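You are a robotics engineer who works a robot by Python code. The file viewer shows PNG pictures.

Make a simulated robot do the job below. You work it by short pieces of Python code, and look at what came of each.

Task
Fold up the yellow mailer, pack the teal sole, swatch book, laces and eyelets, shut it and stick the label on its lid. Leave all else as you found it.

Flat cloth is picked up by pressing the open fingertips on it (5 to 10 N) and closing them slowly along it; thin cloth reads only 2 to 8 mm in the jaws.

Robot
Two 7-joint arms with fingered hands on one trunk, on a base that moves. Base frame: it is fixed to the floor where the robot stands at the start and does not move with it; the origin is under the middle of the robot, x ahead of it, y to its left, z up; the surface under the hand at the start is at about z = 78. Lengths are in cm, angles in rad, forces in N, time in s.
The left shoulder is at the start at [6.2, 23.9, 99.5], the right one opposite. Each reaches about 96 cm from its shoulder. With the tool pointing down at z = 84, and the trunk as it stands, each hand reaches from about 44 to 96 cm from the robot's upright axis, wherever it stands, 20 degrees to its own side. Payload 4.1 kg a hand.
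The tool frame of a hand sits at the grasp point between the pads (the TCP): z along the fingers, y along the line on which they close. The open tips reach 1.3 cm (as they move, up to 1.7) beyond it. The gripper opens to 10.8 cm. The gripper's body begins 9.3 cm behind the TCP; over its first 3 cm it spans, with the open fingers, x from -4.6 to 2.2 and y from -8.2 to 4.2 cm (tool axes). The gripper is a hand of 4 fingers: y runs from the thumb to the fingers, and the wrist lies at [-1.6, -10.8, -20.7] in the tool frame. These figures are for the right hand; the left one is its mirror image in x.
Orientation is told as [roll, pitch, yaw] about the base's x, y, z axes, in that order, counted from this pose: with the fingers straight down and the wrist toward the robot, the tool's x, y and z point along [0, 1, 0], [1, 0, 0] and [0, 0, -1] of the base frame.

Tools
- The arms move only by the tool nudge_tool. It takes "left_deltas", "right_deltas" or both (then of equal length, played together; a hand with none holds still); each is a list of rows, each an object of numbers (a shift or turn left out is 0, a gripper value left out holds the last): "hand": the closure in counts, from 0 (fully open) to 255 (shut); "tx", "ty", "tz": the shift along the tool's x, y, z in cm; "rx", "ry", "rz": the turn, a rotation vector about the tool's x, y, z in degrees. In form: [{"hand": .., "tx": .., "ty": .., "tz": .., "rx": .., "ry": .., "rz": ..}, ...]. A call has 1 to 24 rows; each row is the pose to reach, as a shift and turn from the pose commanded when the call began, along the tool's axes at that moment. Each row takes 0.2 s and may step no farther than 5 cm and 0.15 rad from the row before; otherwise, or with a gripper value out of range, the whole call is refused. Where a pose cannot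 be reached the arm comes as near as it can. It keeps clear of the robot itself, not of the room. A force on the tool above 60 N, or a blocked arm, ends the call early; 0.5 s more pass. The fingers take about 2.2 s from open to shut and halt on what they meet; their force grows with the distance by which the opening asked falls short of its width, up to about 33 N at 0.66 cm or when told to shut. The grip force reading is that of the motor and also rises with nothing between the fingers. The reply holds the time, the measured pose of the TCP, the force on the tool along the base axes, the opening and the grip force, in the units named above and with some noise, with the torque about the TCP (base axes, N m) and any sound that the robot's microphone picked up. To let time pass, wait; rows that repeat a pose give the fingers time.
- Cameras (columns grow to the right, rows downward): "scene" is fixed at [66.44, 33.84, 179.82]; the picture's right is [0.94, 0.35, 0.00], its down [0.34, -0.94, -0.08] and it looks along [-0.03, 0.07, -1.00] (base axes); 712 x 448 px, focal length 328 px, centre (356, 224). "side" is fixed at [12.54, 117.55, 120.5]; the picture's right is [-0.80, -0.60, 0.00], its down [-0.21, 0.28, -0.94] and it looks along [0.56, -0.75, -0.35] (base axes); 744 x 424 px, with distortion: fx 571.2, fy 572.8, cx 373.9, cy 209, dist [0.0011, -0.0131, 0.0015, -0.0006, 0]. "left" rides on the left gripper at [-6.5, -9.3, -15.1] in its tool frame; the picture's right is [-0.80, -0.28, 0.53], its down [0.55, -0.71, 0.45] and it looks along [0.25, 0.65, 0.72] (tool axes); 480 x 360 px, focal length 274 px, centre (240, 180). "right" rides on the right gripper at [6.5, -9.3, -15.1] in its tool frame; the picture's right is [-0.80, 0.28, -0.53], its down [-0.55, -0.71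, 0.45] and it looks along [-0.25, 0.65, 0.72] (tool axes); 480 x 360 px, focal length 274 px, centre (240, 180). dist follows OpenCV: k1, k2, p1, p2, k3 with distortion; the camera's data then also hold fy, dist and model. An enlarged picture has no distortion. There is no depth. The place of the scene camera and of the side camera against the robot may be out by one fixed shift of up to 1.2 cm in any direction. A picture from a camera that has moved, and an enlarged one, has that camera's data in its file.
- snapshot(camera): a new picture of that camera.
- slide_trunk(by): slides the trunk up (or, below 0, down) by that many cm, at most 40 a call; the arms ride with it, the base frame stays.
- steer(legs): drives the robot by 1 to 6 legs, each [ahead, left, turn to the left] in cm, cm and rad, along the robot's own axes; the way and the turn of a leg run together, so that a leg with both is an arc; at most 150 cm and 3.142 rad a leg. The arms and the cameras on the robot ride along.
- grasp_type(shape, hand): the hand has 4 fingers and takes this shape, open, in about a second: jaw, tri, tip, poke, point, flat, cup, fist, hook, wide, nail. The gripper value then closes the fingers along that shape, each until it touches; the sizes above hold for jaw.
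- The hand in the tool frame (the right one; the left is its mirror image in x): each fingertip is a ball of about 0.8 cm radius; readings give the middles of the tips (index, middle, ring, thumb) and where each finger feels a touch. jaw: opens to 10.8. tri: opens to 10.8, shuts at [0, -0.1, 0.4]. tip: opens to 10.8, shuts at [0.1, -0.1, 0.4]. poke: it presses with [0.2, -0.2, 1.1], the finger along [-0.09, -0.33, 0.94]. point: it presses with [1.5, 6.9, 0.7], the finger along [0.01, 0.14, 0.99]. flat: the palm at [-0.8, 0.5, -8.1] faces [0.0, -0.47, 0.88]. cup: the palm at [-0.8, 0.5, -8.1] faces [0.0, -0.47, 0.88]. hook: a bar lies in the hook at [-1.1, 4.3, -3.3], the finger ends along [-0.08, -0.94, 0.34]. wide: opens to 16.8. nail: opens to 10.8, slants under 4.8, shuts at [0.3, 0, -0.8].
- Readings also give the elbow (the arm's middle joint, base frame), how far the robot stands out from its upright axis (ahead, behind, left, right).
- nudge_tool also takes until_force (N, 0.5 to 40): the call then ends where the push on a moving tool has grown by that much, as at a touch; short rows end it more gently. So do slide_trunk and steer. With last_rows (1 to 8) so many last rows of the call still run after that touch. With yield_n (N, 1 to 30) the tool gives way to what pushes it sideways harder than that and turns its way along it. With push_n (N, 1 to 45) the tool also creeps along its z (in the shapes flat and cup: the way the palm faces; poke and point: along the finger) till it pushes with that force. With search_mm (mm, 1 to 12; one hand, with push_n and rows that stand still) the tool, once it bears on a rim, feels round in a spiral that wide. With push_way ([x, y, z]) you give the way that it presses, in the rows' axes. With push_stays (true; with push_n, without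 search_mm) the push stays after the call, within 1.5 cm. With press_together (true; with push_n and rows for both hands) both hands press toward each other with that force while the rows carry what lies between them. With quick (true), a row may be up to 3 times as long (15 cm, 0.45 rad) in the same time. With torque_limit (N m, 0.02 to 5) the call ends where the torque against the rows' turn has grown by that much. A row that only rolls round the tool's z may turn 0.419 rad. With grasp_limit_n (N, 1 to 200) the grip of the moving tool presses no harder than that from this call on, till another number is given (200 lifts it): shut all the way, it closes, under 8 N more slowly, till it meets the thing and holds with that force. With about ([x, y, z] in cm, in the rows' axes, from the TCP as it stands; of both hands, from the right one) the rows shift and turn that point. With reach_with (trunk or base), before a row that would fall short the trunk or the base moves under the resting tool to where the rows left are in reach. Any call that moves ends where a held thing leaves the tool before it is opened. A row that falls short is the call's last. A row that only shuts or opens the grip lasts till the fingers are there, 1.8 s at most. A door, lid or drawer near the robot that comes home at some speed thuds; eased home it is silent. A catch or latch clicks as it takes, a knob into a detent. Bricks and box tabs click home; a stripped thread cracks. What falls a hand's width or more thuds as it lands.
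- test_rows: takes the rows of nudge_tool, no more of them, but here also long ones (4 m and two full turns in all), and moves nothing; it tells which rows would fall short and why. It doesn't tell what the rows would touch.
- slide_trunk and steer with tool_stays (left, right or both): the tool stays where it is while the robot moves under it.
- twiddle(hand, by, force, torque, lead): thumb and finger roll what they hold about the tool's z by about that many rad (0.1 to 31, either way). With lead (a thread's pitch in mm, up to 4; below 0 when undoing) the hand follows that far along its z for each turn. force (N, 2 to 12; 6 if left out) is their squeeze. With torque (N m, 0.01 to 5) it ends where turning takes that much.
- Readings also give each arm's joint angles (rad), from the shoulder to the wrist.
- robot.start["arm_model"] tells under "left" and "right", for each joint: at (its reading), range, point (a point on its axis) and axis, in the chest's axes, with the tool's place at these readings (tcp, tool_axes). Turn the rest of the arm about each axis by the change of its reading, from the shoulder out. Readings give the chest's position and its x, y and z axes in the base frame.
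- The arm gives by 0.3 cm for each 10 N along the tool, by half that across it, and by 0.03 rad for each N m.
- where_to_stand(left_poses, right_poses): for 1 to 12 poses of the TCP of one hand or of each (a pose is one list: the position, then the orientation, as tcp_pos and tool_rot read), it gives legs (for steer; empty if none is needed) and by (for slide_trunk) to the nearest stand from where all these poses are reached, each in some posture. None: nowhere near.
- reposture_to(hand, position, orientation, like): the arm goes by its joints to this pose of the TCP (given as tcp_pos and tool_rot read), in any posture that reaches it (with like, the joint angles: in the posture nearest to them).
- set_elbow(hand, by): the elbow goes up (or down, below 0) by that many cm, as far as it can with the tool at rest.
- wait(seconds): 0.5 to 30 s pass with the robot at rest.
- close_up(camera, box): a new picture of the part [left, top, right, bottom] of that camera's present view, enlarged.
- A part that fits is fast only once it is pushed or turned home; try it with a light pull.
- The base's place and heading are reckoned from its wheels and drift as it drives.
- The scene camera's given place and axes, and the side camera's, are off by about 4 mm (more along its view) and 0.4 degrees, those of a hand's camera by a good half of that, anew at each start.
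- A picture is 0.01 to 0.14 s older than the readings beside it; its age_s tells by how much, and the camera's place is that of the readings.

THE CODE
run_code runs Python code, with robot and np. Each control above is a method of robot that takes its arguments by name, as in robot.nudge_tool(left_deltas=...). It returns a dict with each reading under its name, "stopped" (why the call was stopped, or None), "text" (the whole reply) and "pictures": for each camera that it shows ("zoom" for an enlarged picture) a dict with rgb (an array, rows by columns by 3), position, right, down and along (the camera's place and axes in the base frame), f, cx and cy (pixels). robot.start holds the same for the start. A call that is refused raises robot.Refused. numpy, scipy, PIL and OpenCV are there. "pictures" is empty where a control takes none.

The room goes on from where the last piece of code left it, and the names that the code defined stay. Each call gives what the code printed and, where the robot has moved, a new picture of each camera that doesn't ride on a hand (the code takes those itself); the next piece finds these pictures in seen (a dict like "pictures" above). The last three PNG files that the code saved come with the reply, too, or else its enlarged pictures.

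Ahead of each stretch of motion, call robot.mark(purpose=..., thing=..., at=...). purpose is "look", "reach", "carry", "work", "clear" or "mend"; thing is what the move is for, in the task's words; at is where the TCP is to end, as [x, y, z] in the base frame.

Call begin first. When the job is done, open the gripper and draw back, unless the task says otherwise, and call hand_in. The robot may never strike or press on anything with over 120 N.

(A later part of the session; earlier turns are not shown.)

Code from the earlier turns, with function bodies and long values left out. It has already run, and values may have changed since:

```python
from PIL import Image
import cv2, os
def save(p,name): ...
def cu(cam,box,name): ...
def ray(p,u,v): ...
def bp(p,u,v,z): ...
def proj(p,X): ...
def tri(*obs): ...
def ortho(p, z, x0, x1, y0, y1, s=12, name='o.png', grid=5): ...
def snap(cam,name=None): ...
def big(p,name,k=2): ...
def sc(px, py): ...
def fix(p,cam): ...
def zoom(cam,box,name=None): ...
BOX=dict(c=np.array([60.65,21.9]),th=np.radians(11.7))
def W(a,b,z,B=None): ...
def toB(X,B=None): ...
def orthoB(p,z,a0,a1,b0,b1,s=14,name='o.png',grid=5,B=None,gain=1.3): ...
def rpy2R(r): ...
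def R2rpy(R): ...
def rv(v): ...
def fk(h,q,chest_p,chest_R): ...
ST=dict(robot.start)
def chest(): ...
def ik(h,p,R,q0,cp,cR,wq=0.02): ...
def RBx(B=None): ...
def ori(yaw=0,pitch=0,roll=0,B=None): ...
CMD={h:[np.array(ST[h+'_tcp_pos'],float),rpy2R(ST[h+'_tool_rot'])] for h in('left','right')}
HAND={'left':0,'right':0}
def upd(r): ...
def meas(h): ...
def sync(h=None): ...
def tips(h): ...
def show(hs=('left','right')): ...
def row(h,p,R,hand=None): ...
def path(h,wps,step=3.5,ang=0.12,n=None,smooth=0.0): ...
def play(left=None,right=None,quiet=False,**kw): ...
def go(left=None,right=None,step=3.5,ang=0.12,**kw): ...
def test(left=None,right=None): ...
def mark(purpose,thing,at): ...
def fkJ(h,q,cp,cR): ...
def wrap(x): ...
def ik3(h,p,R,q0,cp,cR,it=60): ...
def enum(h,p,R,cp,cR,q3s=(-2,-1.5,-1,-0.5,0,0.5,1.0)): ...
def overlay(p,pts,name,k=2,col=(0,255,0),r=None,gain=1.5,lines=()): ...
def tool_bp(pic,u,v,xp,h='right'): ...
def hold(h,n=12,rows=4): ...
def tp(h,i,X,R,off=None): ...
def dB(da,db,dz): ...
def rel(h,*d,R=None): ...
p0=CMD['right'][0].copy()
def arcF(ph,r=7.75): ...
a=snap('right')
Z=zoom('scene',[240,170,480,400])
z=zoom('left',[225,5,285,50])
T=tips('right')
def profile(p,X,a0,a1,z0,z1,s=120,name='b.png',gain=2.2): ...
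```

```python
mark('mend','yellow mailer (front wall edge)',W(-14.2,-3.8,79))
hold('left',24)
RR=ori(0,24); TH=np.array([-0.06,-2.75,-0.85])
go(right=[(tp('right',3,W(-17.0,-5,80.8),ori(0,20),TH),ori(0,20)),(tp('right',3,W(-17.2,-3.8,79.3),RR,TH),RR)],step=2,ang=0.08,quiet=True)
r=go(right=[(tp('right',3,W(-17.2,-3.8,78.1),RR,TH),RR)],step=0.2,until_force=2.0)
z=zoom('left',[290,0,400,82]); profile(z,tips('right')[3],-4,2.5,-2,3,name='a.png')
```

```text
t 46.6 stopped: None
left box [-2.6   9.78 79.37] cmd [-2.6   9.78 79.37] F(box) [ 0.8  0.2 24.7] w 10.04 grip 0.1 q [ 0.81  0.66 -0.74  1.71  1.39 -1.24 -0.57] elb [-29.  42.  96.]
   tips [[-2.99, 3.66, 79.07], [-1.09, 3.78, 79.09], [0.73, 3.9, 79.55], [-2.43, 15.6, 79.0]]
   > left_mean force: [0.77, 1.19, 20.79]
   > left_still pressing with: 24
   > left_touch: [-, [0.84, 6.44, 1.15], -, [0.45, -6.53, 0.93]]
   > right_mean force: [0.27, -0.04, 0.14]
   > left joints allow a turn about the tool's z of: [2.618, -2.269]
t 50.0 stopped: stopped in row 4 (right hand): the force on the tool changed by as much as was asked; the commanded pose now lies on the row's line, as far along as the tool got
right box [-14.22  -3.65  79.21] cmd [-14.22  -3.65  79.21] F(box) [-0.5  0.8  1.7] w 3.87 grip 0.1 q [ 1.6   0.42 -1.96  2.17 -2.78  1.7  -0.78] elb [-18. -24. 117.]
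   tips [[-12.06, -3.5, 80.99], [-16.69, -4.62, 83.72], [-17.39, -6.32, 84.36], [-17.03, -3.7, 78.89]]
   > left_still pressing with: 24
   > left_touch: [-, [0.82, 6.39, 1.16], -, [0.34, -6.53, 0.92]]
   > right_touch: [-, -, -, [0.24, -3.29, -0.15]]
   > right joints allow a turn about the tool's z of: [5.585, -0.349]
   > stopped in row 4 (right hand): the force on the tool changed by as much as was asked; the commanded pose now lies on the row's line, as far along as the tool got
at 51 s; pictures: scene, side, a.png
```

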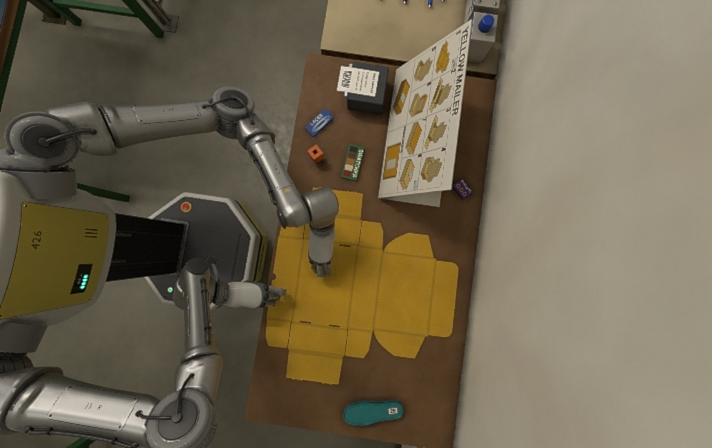

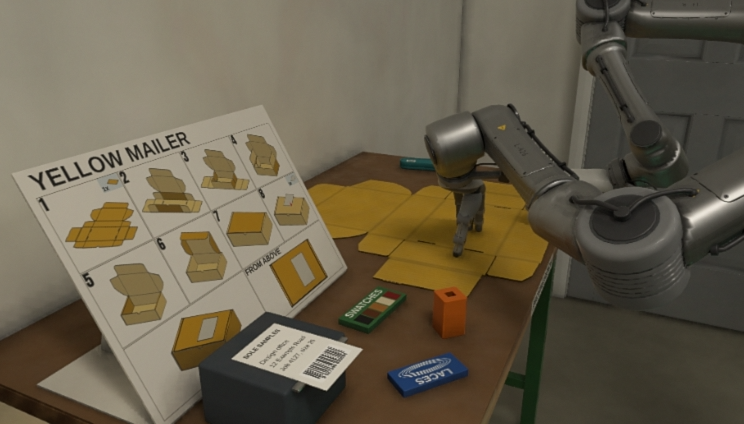

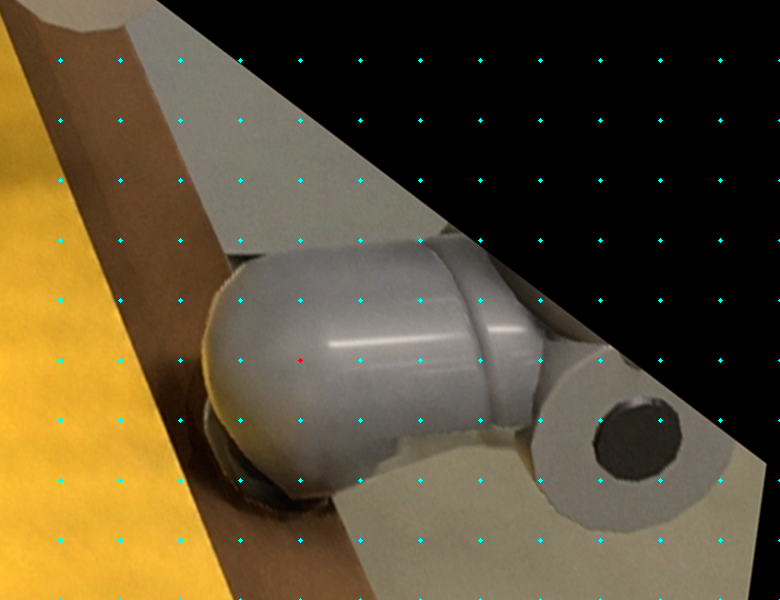

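```python
RR=ori(0,21.5); t0=CMD['right'][0]+CMD['right'][1]@TH
mark('work','yellow mailer (front wall)',CMD['right'][0]+dB(1,0,0))
r=go(right=[(tp('right',3,t0+dB(0.2,0,-0.03),RR,TH),RR),(tp('right',3,t0+dB(0.95,0,-0.03),RR,TH),RR)],step=0.2,ang=0.03)
print(ST['right_fingertips'])
z=zoom('left',[290,0,400,82]); profile(z,tips('right')[3],-4,2.5,-2,3,name='a.png')
```

```text
t 53.3 stopped: None
right box [-13.44  -3.61  79.2 ] cmd [-13.25  -3.67  79.04] F(box) [-5.5  0.   3.7] w 4.1 grip 0.1 q [ 1.61  0.46 -1.94  2.14 -2.73  1.62 -0.81] elb [-18. -26. 118.]
   tips [[-11.19, -3.47, 80.86], [-15.66, -4.58, 83.84], [-16.34, -6.28, 84.51], [-16.6, -3.71, 78.95]]
   > left_still pressing with: 24
   > left_touch: [-, [0.89, 6.46, 1.31], -, [0.35, -6.53, 0.89]]
   > right_touch: [-, -, -, [-0.19, -2.94, -0.1]]
   > right joints allow a turn about the tool's z of: [5.585, -0.349]
[[0.14, 2.7, -0.74], [-0.97, -0.4, -5.13], [-2.67, -0.79, -6.0], [-0.1, -3.04, -0.91]]
at 54 s; pictures: scene, side, a.png
```

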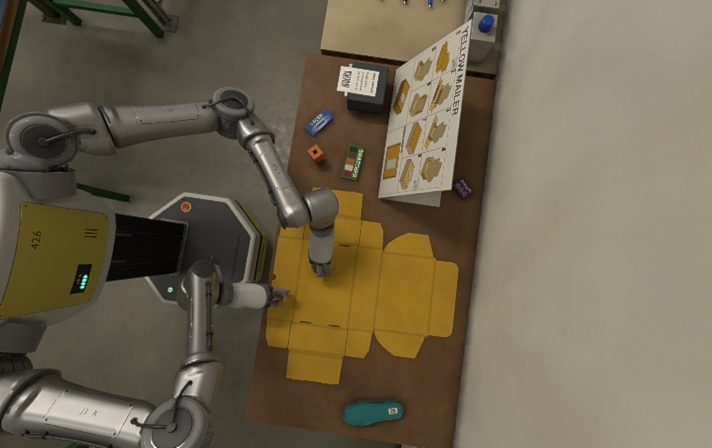

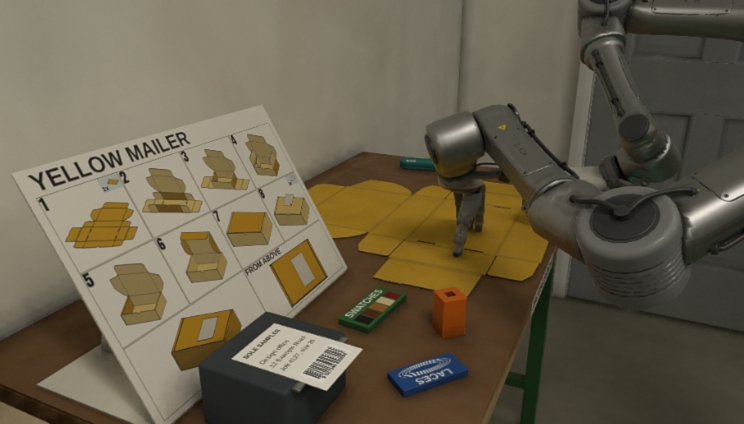

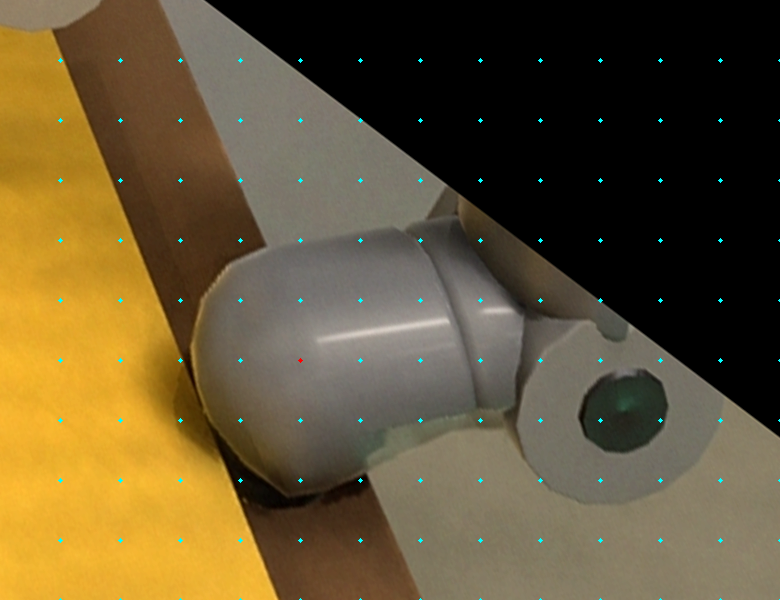

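```python
def way(h,d): v=CMD[h][1].T@dB(*d); return [float(x) for x in v/np.linalg.norm(v)]
mark('work','yellow mailer (fold the front wall up)',CMD['right'][0]+dB(0.2,0,1.6))
p0=CMD['right'][0].copy()
r=play(right=[(p0+dB(da,0,dz),CMD['right'][1],HAND['right']) for da,dz in((0.05,0.2),(0.08,0.5),(0.1,0.85),(0.15,1.25),(0.22,1.7))],push_n=6,push_way=way('right',(1,0,-0.05)))
print(ST['right_fingertips'])
z=zoom('left',[290,0,400,82]); profile(z,tips('right')[3],-4,2.5,-3,2,name='a.png')
z=zoom('side',[460,225,580,293],'b.png')
```

```text
t 56.7 stopped: None
right box [-13.29  -3.64  80.76] cmd [-13.29  -3.64  80.76] F(box) [-0.6 -0.4  0.4] w 3.49 grip 0.1 q [ 1.64  0.47 -1.93  2.17 -2.7   1.62 -0.81] elb [-18. -26. 119.]
   tips [[-11.06, -3.51, 82.44], [-15.56, -4.61, 85.38], [-16.25, -6.31, 86.04], [-15.57, -3.67, 80.9]]
   > left_still pressing with: 24
   > left_touch: [-, [0.89, 6.42, 1.19], -, [0.39, -6.51, 0.93]]
   > right joints allow a turn about the tool's z of: [5.585, -0.349]
[[0.14, 2.7, -0.74], [-0.97, -0.4, -5.13], [-2.67, -0.79, -6.0], [-0.04, -2.06, -0.97]]
at 58 s; pictures: scene, side, a.png, b.png
```

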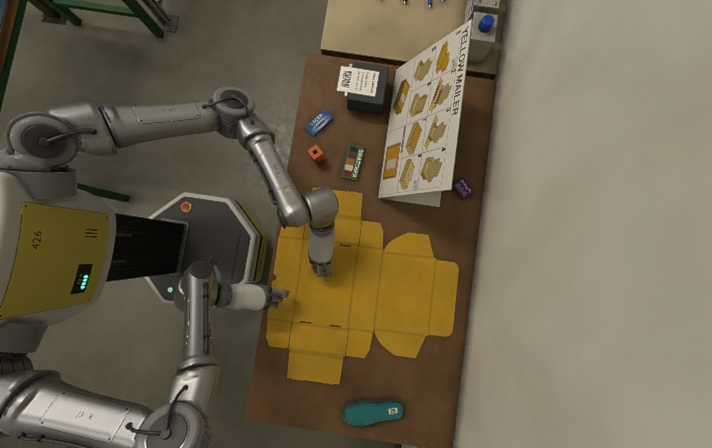

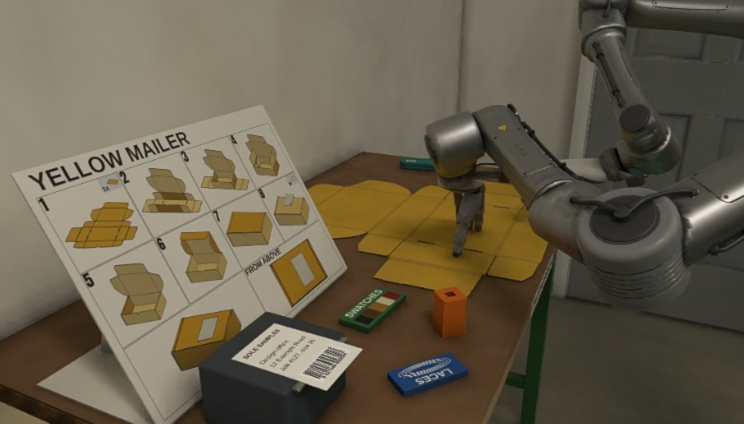

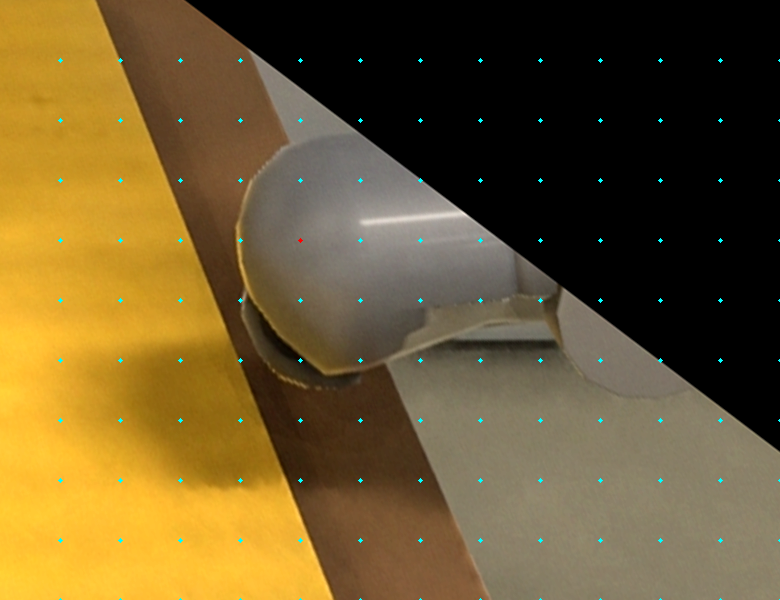

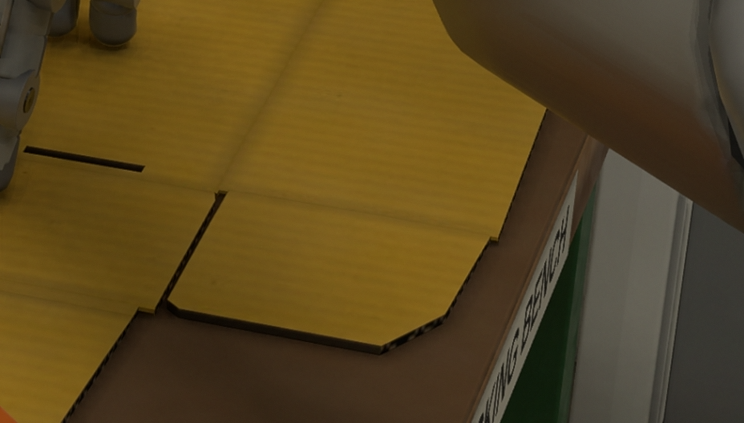

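```python
IX=np.array([0.14,2.7,-0.74]); sync()
RR=ori(0,-10)
w1=[(W(-8,-12,84),ori(0,8)),(tp('right',0,W(8.5,-23.5,82),RR,IX),RR),(tp('right',0,W(10.4,-25,80),RR,IX),RR)]
Lw=[(W(-2.6,9.8,80.3),None),(W(0.3,9.3,80.6),ori(-91,0))]
test(right=w1)
mark('mend','yellow mailer (hook the right flap)',w1[-1][0])
go(right=w1,left=Lw,step=3.5)
r=go(right=[(tp('right',0,W(10.4,-25,78.5),RR,IX),RR)],step=0.3,until_force=2.0)
snap('right','a.png');
```

```text
every row is in reach
right fingertips at the last pose, as now bent (base frame): [[76.0, -0.5, 80.0], [74.0, -2.1, 84.8], [74.1, -3.8, 85.7], [70.9, -1.8, 81.0]]
t 64.0 stopped: None
left box [ 0.1   9.3  79.61] cmd [ 0.3  9.3 80.6] F(box) [0.4 0.  3.6] w 10.6 grip 0.2 q [ 0.91  0.6  -0.75  1.54  1.48 -1.32 -0.74] elb [-27.  39.  98.]
   tips [[-0.98, 3.28, 79.13], [0.95, 2.96, 79.14], [2.75, 3.09, 79.54], [0.88, 15.4, 79.49]]
right box [  7.77 -25.32  79.61] cmd [  7.61 -25.14  79.74] F(box) [0.4 0.3 0.1] w 3.81 grip 0.2 q [ 1.59  0.89 -2.06  1.21 -1.42  0.58 -2.46] elb [-23. -41. 121.]
   tips [[10.56, -25.19, 79.86], [8.28, -26.3, 84.73], [8.05, -28.0, 85.65], [5.22, -25.47, 81.02]]
   > left_touch: [-, [1.29, 6.62, 1.24], -, -]
   > left joints allow a turn about the tool's z of: [2.443, -2.793]
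   > right joints allow a turn about the tool's z of: [1.745, -0.175]
t 65.7 stopped: stopped in row 5 (right hand): the force on the tool changed by as much as was asked; the commanded pose now lies on the row's line, as far along as the tool got
right box [  7.78 -24.99  78.43] cmd [  7.78 -24.99  78.43] F(box) [ 0.8 -0.3  0.7] w 3.81 grip 0.1 q [ 1.57  0.87 -2.06  1.19 -1.44  0.56 -2.45] elb [-23. -41. 121.]
   tips [[10.57, -24.86, 78.69], [8.29, -25.97, 83.55], [8.05, -27.68, 84.47], [5.23, -25.13, 79.84]]
   > left_touch: [-, [1.35, 6.17, 1.25], -, -]
   > right_touch: [[0.54, 2.38, 0.1], -, -, -]
   > right joints allow a turn about the tool's z of: [1.745, -0.175]
   > stopped in row 5 (right hand): the force on the tool changed by as much as was asked; the commanded pose now lies on the row's line, as far along as the tool got
at 66 s; pictures: scene, side, a.png
```

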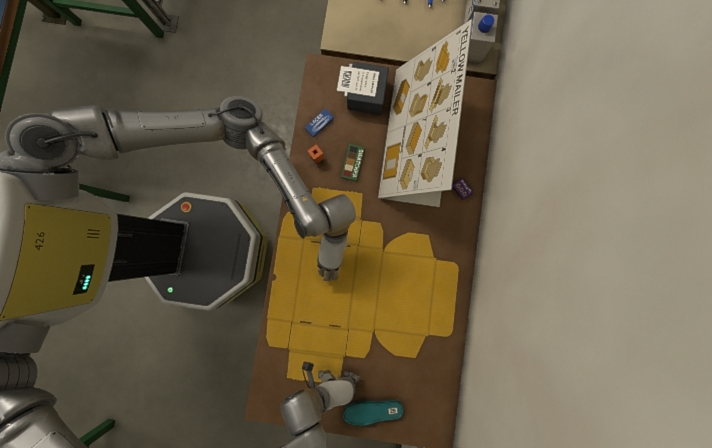

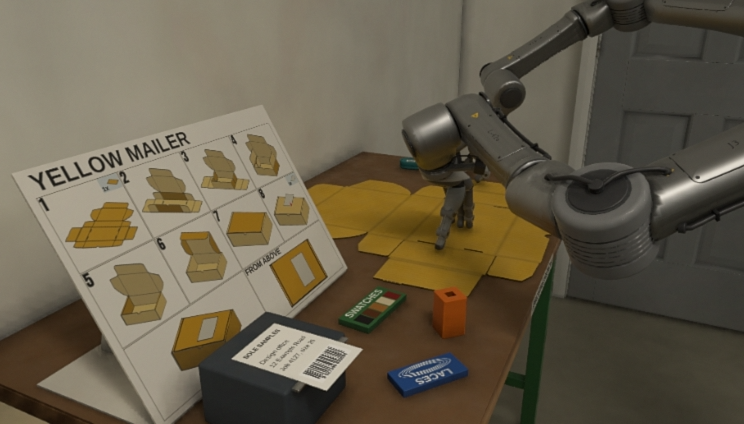

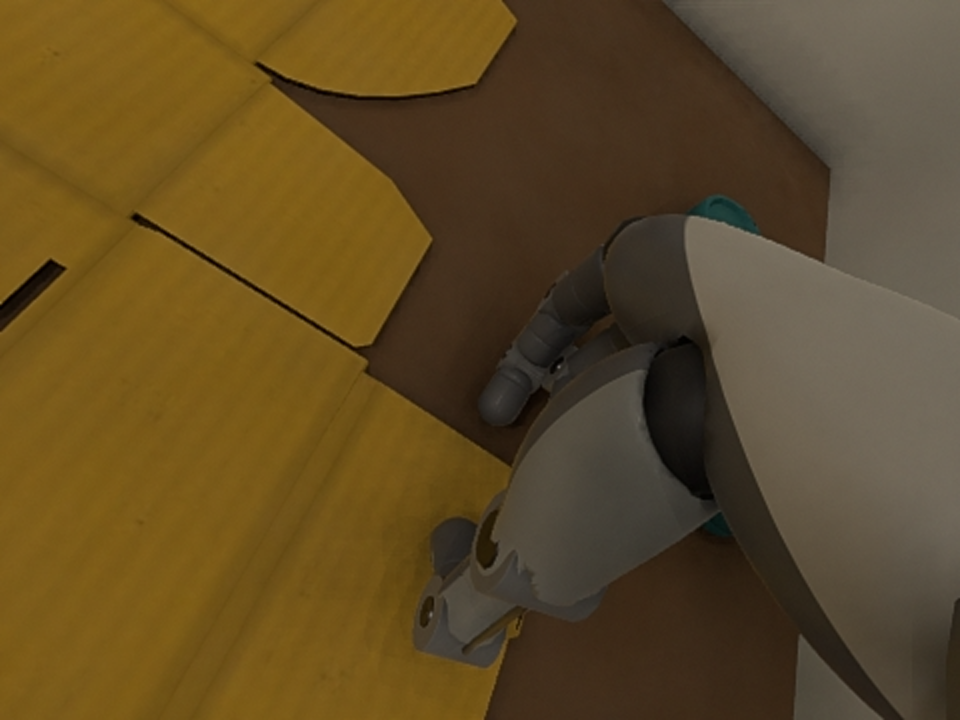

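```python
def sync(h=None):
    for k in ([h] if h else ['left','right']):
        p,R=meas(k); F=R.T@np.array(ST[k+'_contact_force'],float)
        if np.linalg.norm(F)<2: F=F*0
        CMD[k]=[p-R@(F*np.array([0.015,0.015,0.035])),R]
sync()
mark('mend','yellow mailer (pull the front wall over the edge)',CMD['right'][0]+dB(-6.3,0,0))
l0=CMD['left'][0]; r0=CMD['right'][0]
Ls=[(l0+dB(0,0,z),CMD['left'][1],0) for z in(0.5,0.8)]
Rs=path('right',[rel('right',-0.8,0,0),rel('right',-6.3,0.3,0)],step=0.6)
r=play(left=Ls,right=Rs)
Z=zoom('scene',[240,170,480,400]); orthoB(Z,78.2,-24,45,-36,33,s=13,name='c.png');
```

```text
t 68.3 stopped: None
left box [ 0.18  9.11 80.37] cmd [ 0.05  9.2  80.48] F(box) [-0.1  0.5  0. ] w 10.57 grip 0.1 q [ 0.91  0.61 -0.75  1.55  1.48 -1.32 -0.73] elb [-27.  40.  98.]
   tips [[-0.89, 3.09, 79.89], [1.03, 3.06, 79.8], [2.84, 2.9, 80.31], [0.96, 15.21, 80.25]]
right box [  1.44 -24.81  78.47] cmd [  1.48 -24.69  78.43] F(box) [0.6 0.2 1.9] w 3.79 grip 0.2 q [ 1.67  0.94 -2.15  1.47 -1.68  0.53 -2.12] elb [-24. -42. 124.]
   tips [[4.23, -24.67, 78.73], [1.93, -25.79, 83.59], [1.7, -27.49, 84.51], [-1.12, -24.96, 79.87]]
   > right_touch: [[0.26, 2.39, -0.02], -, -, -]
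   > left joints allow a turn about the tool's z of: [2.443, -2.269]
   > right joints allow a turn about the tool's z of: [2.443, -0.175]
at 68 s; pictures: scene, side, c.png
```

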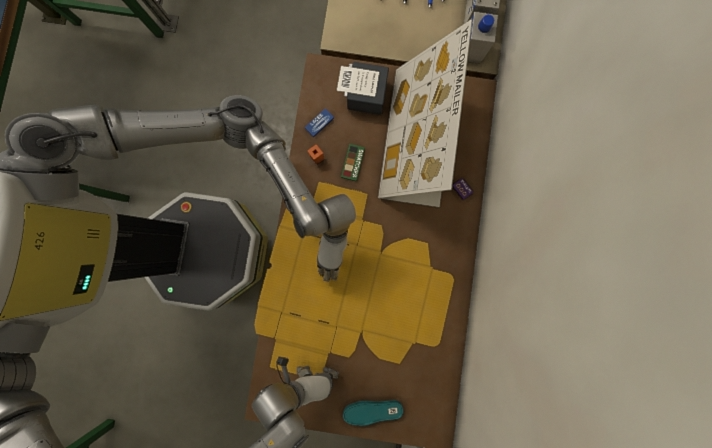

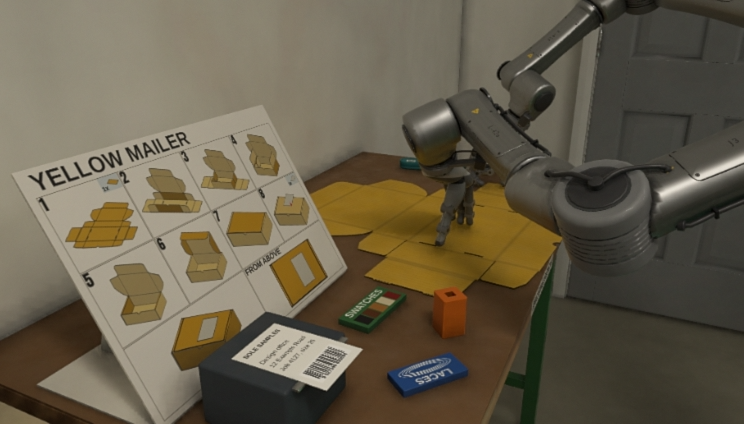

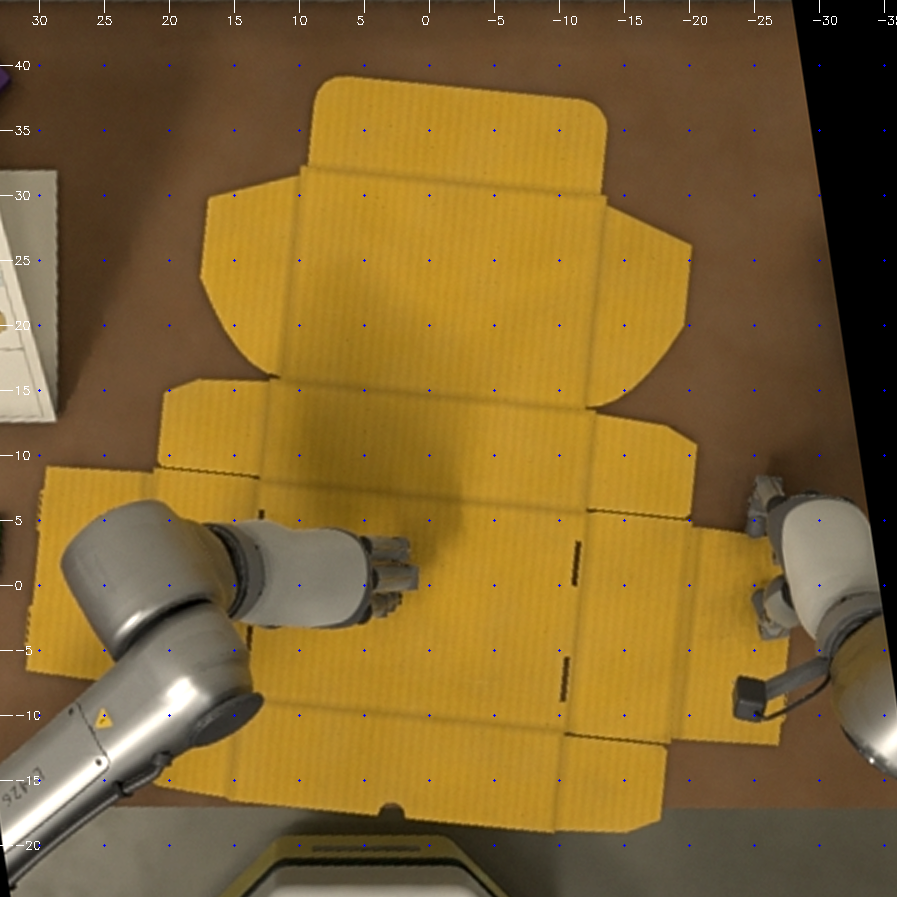

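```python
TAB=dict(c=BOX['c'].copy(),th=BOX['th'])
def setbox(a,b,dth,ref=None):
    ref=ref or dict(BOX); c=W(a,b,0,ref)[:2]; th=ref['th']+np.radians(dth); BOX['c']=c; BOX['th']=th; print('BOX in table frame',np.round(toB(np.r_[c,0],TAB)[:2],2),round(np.degrees(th-TAB['th']),2))
setbox(-1.54,1.31,-5.6,TAB)
ZT=77.95
RR=ori(10,30)
def T3(a,b,z,R): return (tp('right',3,W(a,b,z),R,TH),R)
w=[(CMD['right'][0]+dB(0.3,0,1.5),None),T3(-10,-17,83,ori(8,12)),T3(-18.8,-11.3,80.5,ori(10,27)),T3(-19,-11,77.6,RR),T3(-17.8,-10.8,76.9,RR),T3(-15.95,-10.5,76.9,RR)]
w[0]=(w[0][0],CMD['right'][1])
def wallpt(ph,r,off=1.1,a0=-8.55):
    ph=np.radians(ph); return a0-r*np.cos(ph)-off*np.sin(ph), ZT+0.15+r*np.sin(ph)-off*np.cos(ph)
arc=[]
for ph in range(10,121,10):
    a,z=wallpt(ph,np.interp(ph,[0,40],[7.4,6.3])); arc.append(T3(a,-10.3,z,ori(10,np.interp(ph,[20,110],[30,15]))))
test(right=w+arc)
```

```text
BOX in table frame [-1.54  1.31] -5.6
every row is in reach
right fingertips at the last pose, as now bent (base frame): [[58.6, 13.4, 85.5], [55.0, 11.2, 88.9], [54.8, 9.4, 89.6], [53.6, 11.7, 84.2]]
at 68 s; pictures: scene, side
```

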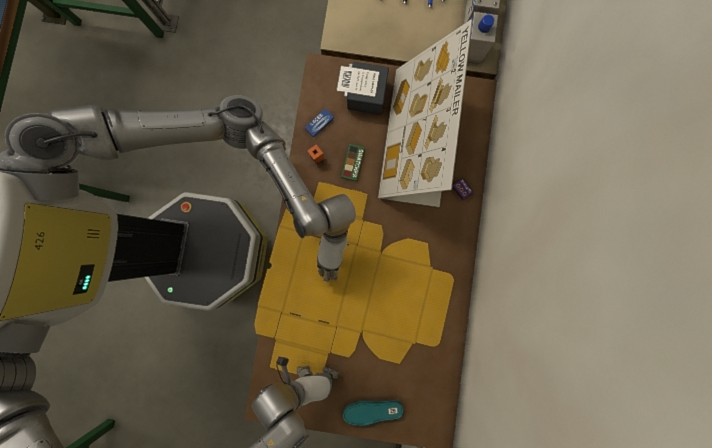

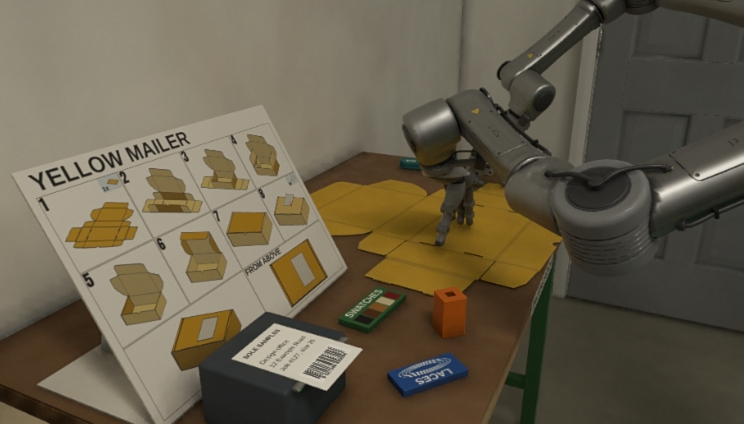

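```python
mark('reach','yellow mailer (front wall)',w[-1][0])
l0=CMD['left'][0].copy(); l0[2]=79.3
go(right=w[:4],left=[(l0,None)],step=3.0,ang=0.11)
hold('left',20)
r=go(right=w[4:],step=0.8)
snap('right','a.png');
```

```text
t 71.6 stopped: None
left box [ 0.73  8.11 79.6 ] cmd [ 0.81  8.01 79.3 ] F(box) [-0.2  0.2  5.1] w 10.57 grip 0.0 q [ 0.9   0.6  -0.75  1.54  1.48 -1.31 -0.75] elb [-29.  35.  97.]
   tips [[0.26, 2.0, 79.2], [2.06, 2.04, 79.23], [3.98, 2.19, 79.63], [0.91, 14.25, 79.4]]
right box [-16.47 -10.76  78.13] cmd [-16.25 -10.45  78.24] F(box) [ 0.3  0.8 -1.1] w 3.75 grip 0.0 q [ 1.68  0.23 -2.26  2.33 -2.86  1.91 -0.43] elb [-15. -20. 117.]
   tips [[-14.71, -10.36, 80.12], [-19.18, -12.22, 82.37], [-19.64, -14.02, 82.93], [-19.26, -11.42, 77.56]]
   > left_touch: [-, [1.23, 6.52, 1.3], -, -]
   > left joints allow a turn about the tool's z of: [2.443, -2.793]
   > right joints allow a turn about the tool's z of: [5.934, -0.175]
t 72.9 stopped: None
left box [ 0.95  8.13 79.43] cmd [ 1.    8.08 78.75] F(box) [-2.8  2.9 19.3] w 10.41 grip 0.1 q [ 0.89  0.6  -0.74  1.52  1.49 -1.3  -0.77] elb [-29.  35.  97.]
   tips [[0.47, 2.02, 79.15], [2.27, 2.06, 79.2], [4.2, 2.21, 79.6], [1.36, 14.34, 79.12]]
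   > left_mean force: [-2.01, 2.28, 15.54]
   > left_still pressing with: 20
   > left_touch: [-, [1.19, 6.35, 1.17], -, [0.68, -6.21, 0.94]]
   > right_mean force: [-0.19, 0.18, 0.24]
   > left joints allow a turn about the tool's z of: [2.443, -2.443]
t 74.5 stopped: None
right box [-13.37 -10.31  77.52] cmd [-13.2   -9.95  77.54] F(box) [-0.2  0.4  0.3] w 3.75 grip 0.1 q [ 1.71  0.24 -2.3   2.24 -2.86  1.79 -0.41] elb [-15. -21. 118.]
   tips [[-11.61, -9.91, 79.51], [-16.08, -11.77, 81.75], [-16.54, -13.58, 82.32], [-16.15, -10.97, 76.94]]
   > left_still pressing with: 20
   > left_touch: [-, [1.14, 6.54, 1.16], -, [0.49, -6.5, 0.93]]
   > right joints allow a turn about the tool's z of: [5.934, -0.175]
at 75 s; pictures: scene, side, a.png
```

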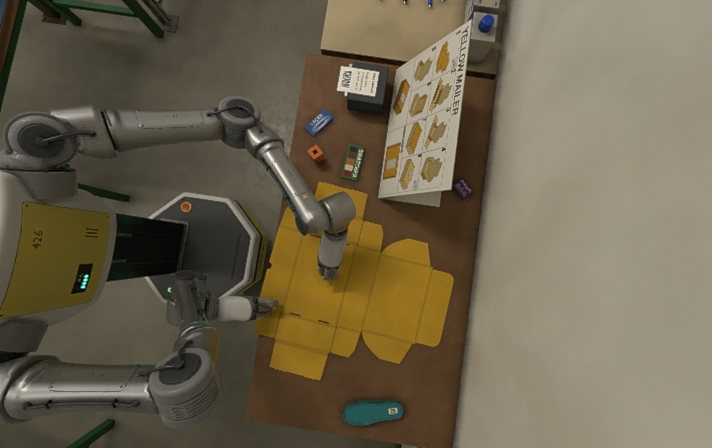

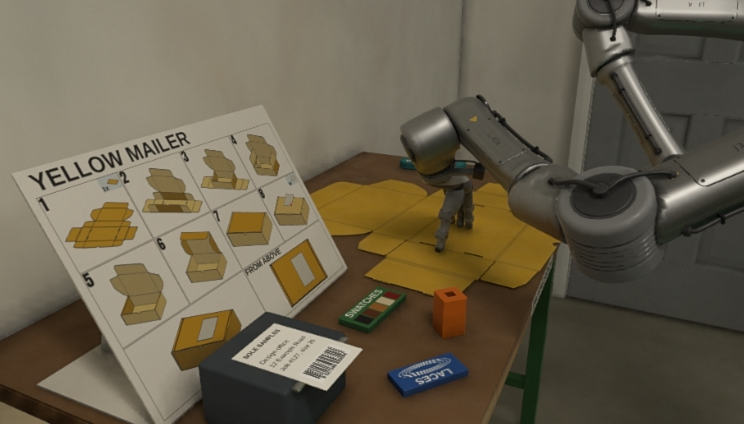

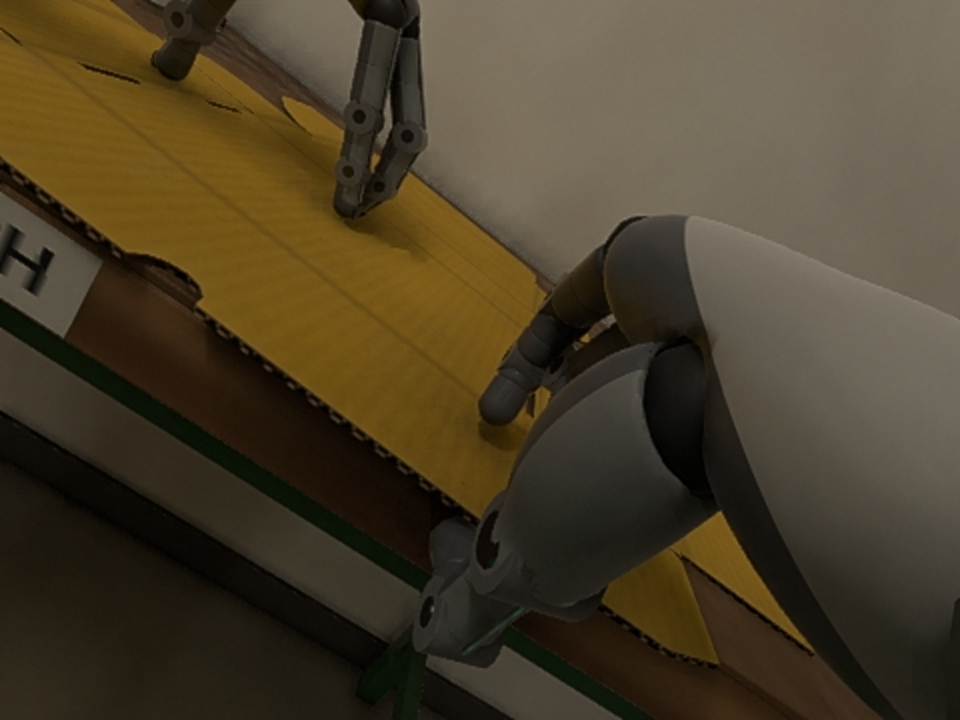

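```python
mark('work','yellow mailer (fold the front wall up)',arc[-1][0])
pre=[T3(-15.75,-10.4,77.6,RR)]
r=go(right=pre+arc[:5],step=1.3,ang=0.1)
if not r['stopped'] and np.linalg.norm(ST['right_contact_force'])<15:
    r=go(right=arc[5:],step=1.2,ang=0.1)
snap('right','a.png'); z=zoom('side',[400,170,600,300],'b.png')
```

```text
t 76.4 stopped: None
right box [-10.88 -10.06  82.5 ] cmd [-10.64  -9.75  82.61] F(box) [-3.7 -3.  -3.4] w 4.0 grip 0.1 q [ 1.89  0.37 -2.25  2.28 -2.77  1.55 -0.47] elb [-16. -23. 127.]
   tips [[-8.95, -9.63, 84.32], [-13.2, -11.47, 86.97], [-13.61, -13.27, 87.6], [-13.76, -10.7, 82.1]]
   > left_still pressing with: 20
   > left_touch: [-, [0.98, 6.45, 1.26], -, [0.39, -6.4, 0.9]]
   > right_touch: [-, -, -, [-0.17, -2.25, -1.17]]
   > right joints allow a turn about the tool's z of: [5.76, -0.175]
t 78.6 stopped: None
right box [-3.95 -9.96 84.06] cmd [-3.53 -9.74 84.  ] F(box) [-3.3  1.1 -0.6] w 3.79 grip 0.1 q [ 1.97  0.56 -2.23  2.06 -2.61  1.05 -0.74] elb [-17. -29. 131.]
   tips [[-1.72, -9.49, 85.49], [-5.44, -11.19, 88.92], [-5.73, -12.97, 89.67], [-6.74, -10.49, 84.29]]
   > left_still pressing with: 20
   > left_touch: [-, [0.94, 6.5, 1.26], -, [0.44, -6.4, 0.88]]
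   > right_touch: [-, -, -, [-0.57, -2.25, -0.1]]
   > right joints allow a turn about the tool's z of: [5.061, -0.349]
at 81 s; pictures: scene, side, a.png, b.png
```

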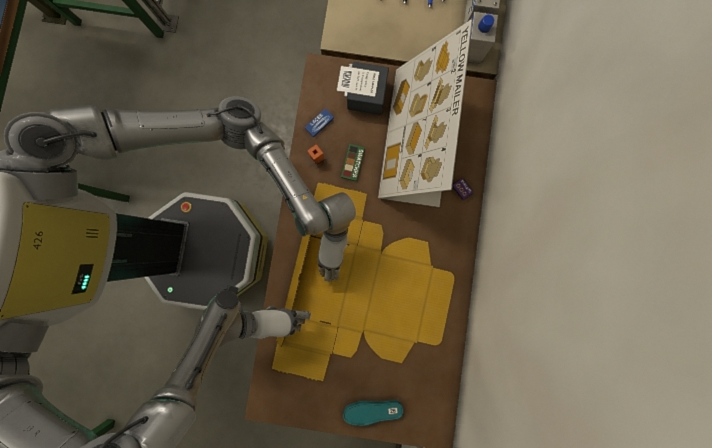

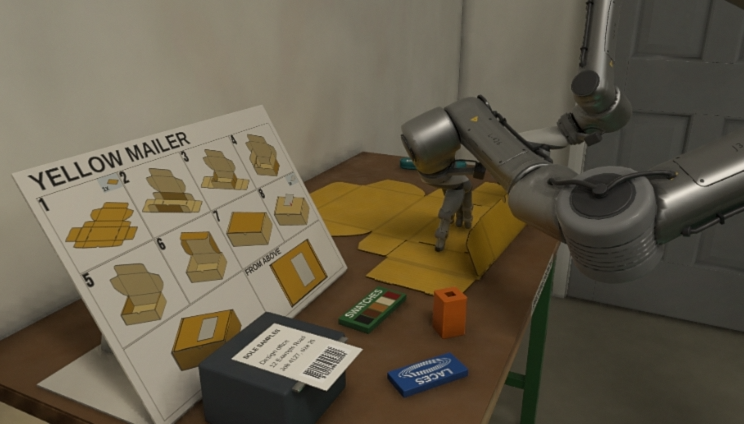

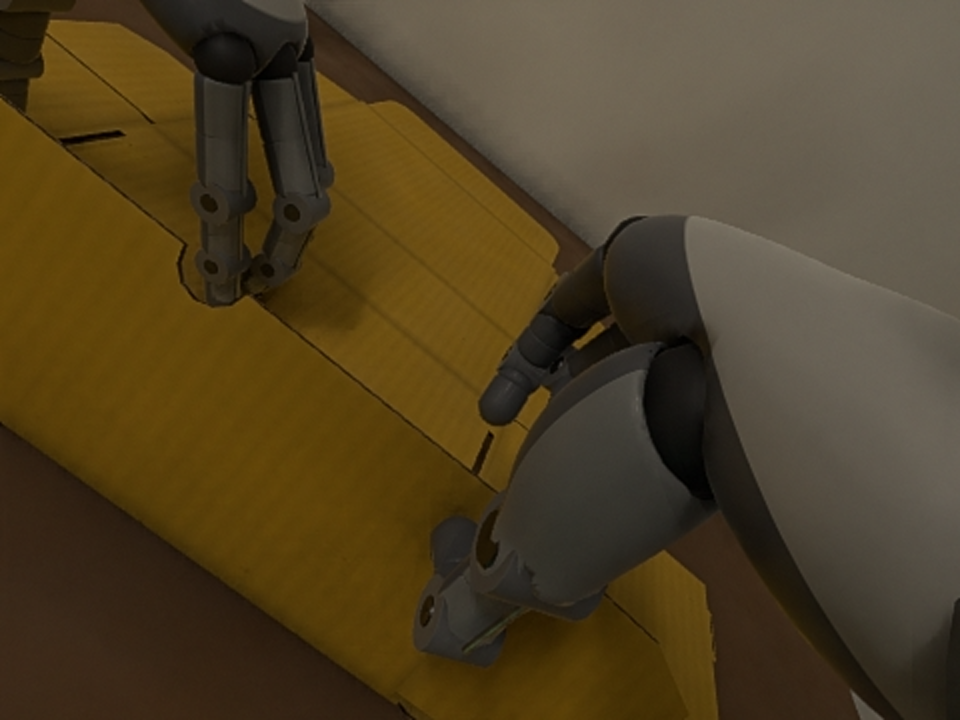

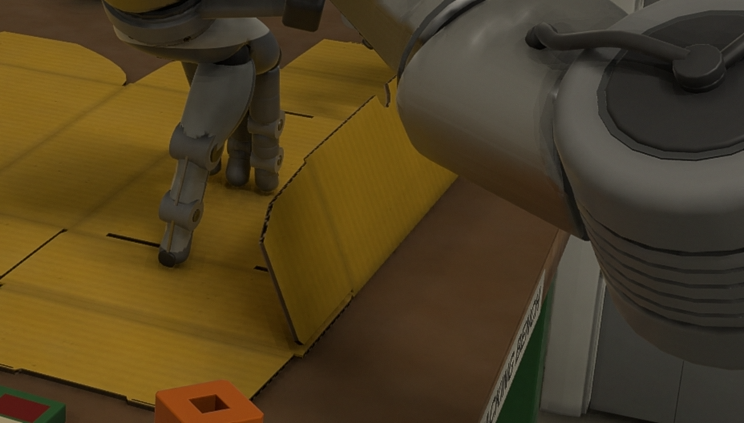

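```python
ZH=78.1
def Hx(p,ax,deg):
    R=rv(np.array(ax,float)*np.radians(deg)); T=np.eye(4); T[:3,:3]=R; T[:3,3]=np.array(p)-R@np.array(p); return T
ANG=dict(F=0,K=0,lid=0,tuck=0,dL=0,dR=0,eFL=0,eFR=0,eKL=0,eKR=0,sL=0,sR=0,iL=0,iR=0)
def model(A=None,B=None,**kw):
    A=dict(A or ANG); A.update(kw); P={}
    def put(n,T,pts):
        q=np.array([[a,b,0,1] for a,b in pts])@T.T; P[n]=W(q[:,0],q[:,1],ZH+q[:,2],B)
    put('base',np.eye(4),[(-8.45,-12.85),(-8.45,12.85),(8.45,12.85),(8.45,-12.85)])
    TF=Hx([-8.45,0,0],[0,1,0],A['F']); put('F',TF,[(-8.45,-12.5),(-8.45,12.5),(-16.2,12.5),(-16.2,-12.5)])
    TK=Hx([8.45,0,0],[0,-1,0],A['K']); put('K',TK,[(8.45,-12.5),(8.45,12.5),(16.25,12.5),(16.25,-12.5)])
    TL=TK@Hx([16.25,0,0],[0,-1,0],A['lid']); put('lid',TL,[(16.25,-11.7),(16.25,11.7),(32.7,11.7),(32.7,-11.7)])
    put('tuck',TL@Hx([32.7,0,0],[0,-1,0],A['tuck']),[(32.7,-11.25),(32.7,11.25),(38.2,11.25),(39.5,10.7),(40,9.3),(40,-9.3),(39.5,-10.7),(38.2,-11.25)])
    for s,n in((1,'L'),(-1,'R')):
        E=lambda pts:[(a,s*b) for a,b in pts]
        put('eF'+n,TF@Hx([0,s*12.45,0],[s,0,0],A['eF'+n]),E([(-8.7,12.45),(-8.7,20.2),(-9.05,20.5),(-14.4,20.5),(-15.65,18),(-16.0,12.45)]))
        put('eK'+n,TK@Hx([0,s*12.45,0],[s,0,0],A['eK'+n]),E([(8.75,12.45),(8.75,20.2),(9.1,20.5),(14.5,20.5),(15.7,18),(16.1,12.45)]))
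        put('d'+n,TL@Hx([0,s*11.6,0],[s,0,0],A['d'+n]),E([(16.55,11.6),(16.8,13),(18,14.9),(20,16.6),(23.5,18.6),(29.7,18.6),(32.1,11.6)]))
        TS=Hx([0,s*12.85,0],[s,0,0],A['s'+n]); put('s'+n,TS,E([(-8.55,12.85),(-8.55,20.7),(8.6,20.7),(8.6,12.85)]))
        TI=TS@Hx([0,s*20.7,0],[s,0,0],A['i'+n]/2)@Hx([0,s*21.4,0],[s,0,0],A['i'+n]/2); put('i'+n,TI,E([(-8.15,21.4),(-7.85,29),(7.95,29),(8.2,21.4)]))
    return P
def wire(p,name,k=None,gain=1.3,only=None,pts=(),**kw):
    P=model(**kw); k=k or (2 if p['rgb'].shape[1]<500 else 1.4)
    overlay(p,pts,name,k=k,gain=gain,lines=[np.vstack([v,v[:1]]) for n,v in P.items() if not only or n in only])
def fitang(key,panel,obs,rng=(-30,200)):
    """obs: (pic,u,v,vertex index)"""
    best=min(((sum(np.sum((proj(p,model(**{key:x})[panel][i])-[u,v])**2) for p,u,v,i in obs),x) for x in np.arange(*rng,0.5)))
    return best[1],round(float(np.sqrt(best[0]/len(obs))),1)
print('held',fitang('F','eFL',[(z,262,240,3)]),fitang('F','F',[(z,305,160,2)]))
wire(z,'a.png',F=116)
back=[]
for ph in(105,90,75,62):
    a,zz=wallpt(ph,6.3); back.append(T3(a,-10.3,zz,ori(10,15)))
mark('clear','yellow mailer (front wall)',back[-1][0])
r=go(right=back,step=1.8)
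z=zoom('side',[400,170,600,300]); wire(z,'b.png',F=90)
```

```text
held (np.float64(113.0), 9.2) (np.float64(115.0), 3.9)
t 83.4 stopped: None
right box [ -9.95 -10.    82.98] cmd [-9.66 -9.74 83.04] F(box) [-0.2  0.3 -0.5] w 3.78 grip 0.0 q [ 1.93  0.52 -2.18  2.22 -2.63  1.25 -0.65] elb [-17. -28. 130.]
   tips [[-7.72, -9.53, 84.42], [-11.45, -11.25, 87.84], [-11.74, -13.02, 88.58], [-12.74, -10.53, 83.2]]
   > left_still pressing with: 20
   > left_touch: [-, [0.99, 6.43, 1.17], -, [0.55, -6.37, 0.89]]
   > right joints allow a turn about the tool's z of: [5.061, -0.349]
at 84 s; pictures: scene, side, a.png, b.png
```

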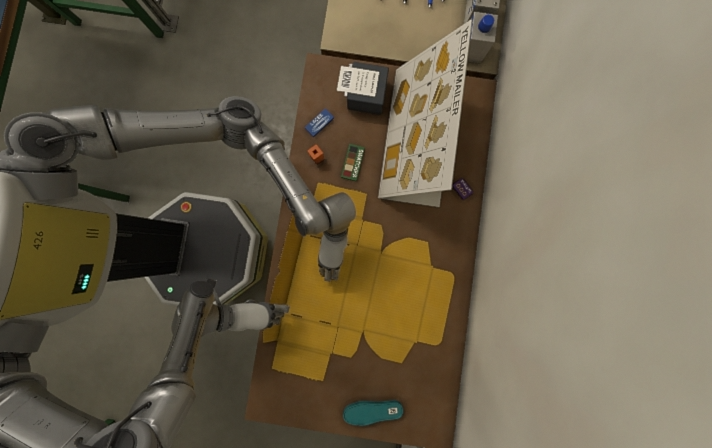

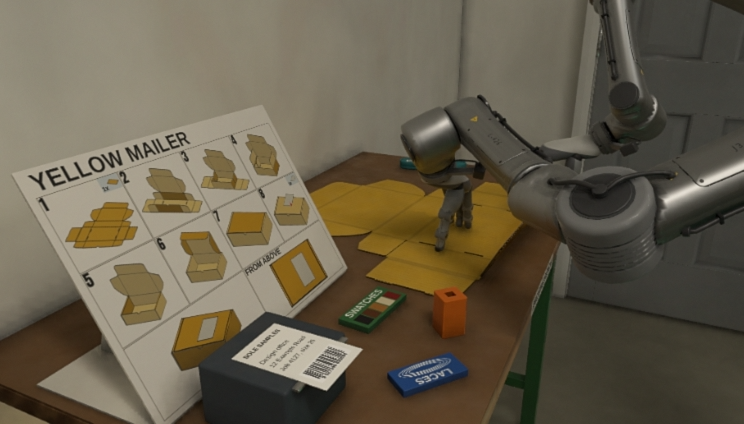

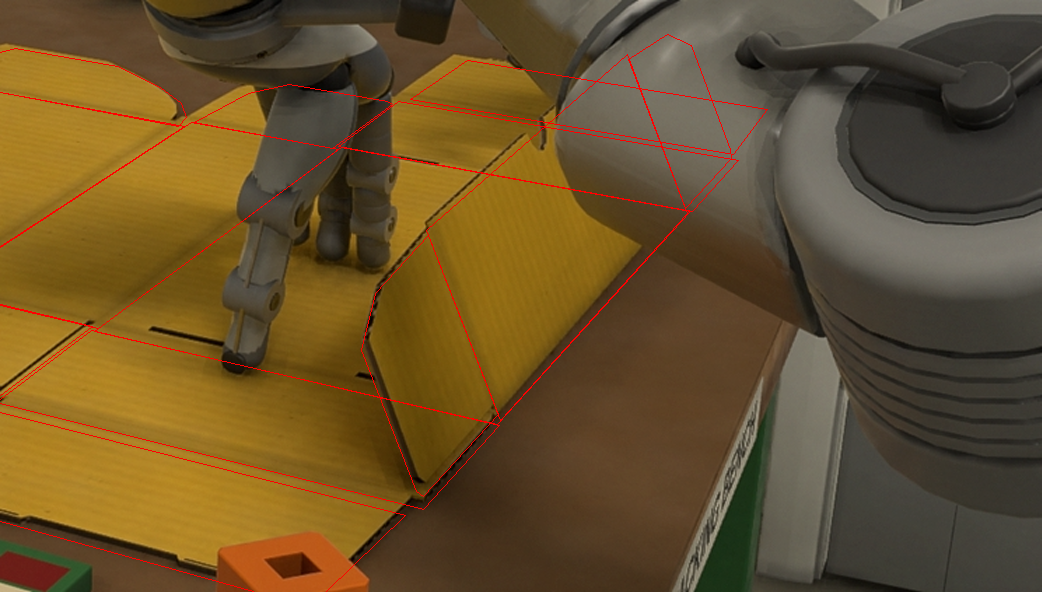

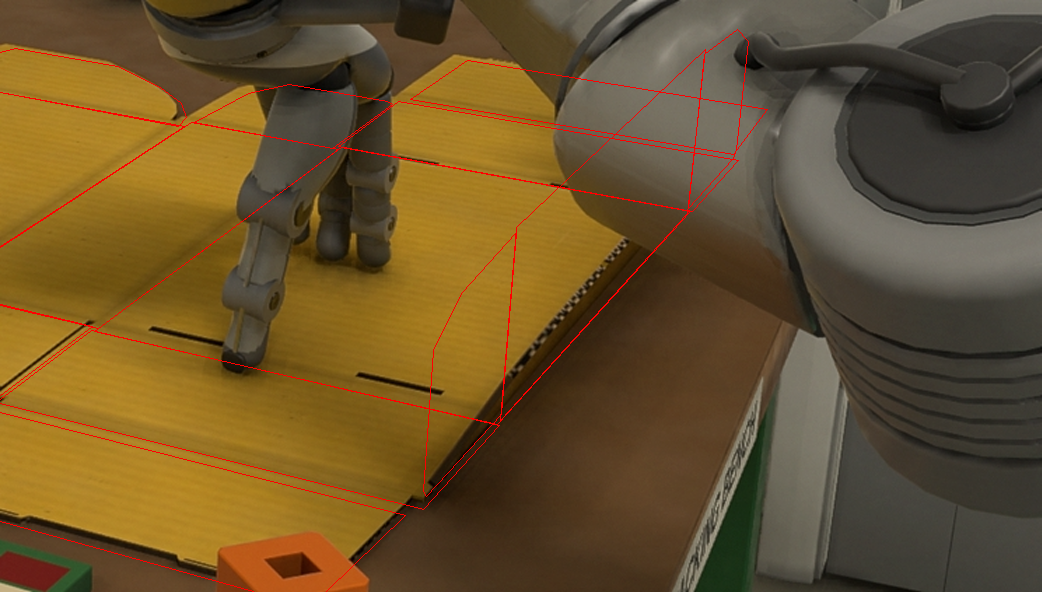

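```python
l=snap('left'); wire(l,'a.png',F=64)
Z=zoom('scene',[245,200,365,385]); wire(Z,'b.png',F=64,k=2)
a=snap('right'); wire(a,'c.png',F=64,gain=1.8)
```

```text
at 89 s; pictures: a.png, b.png, c.png
```

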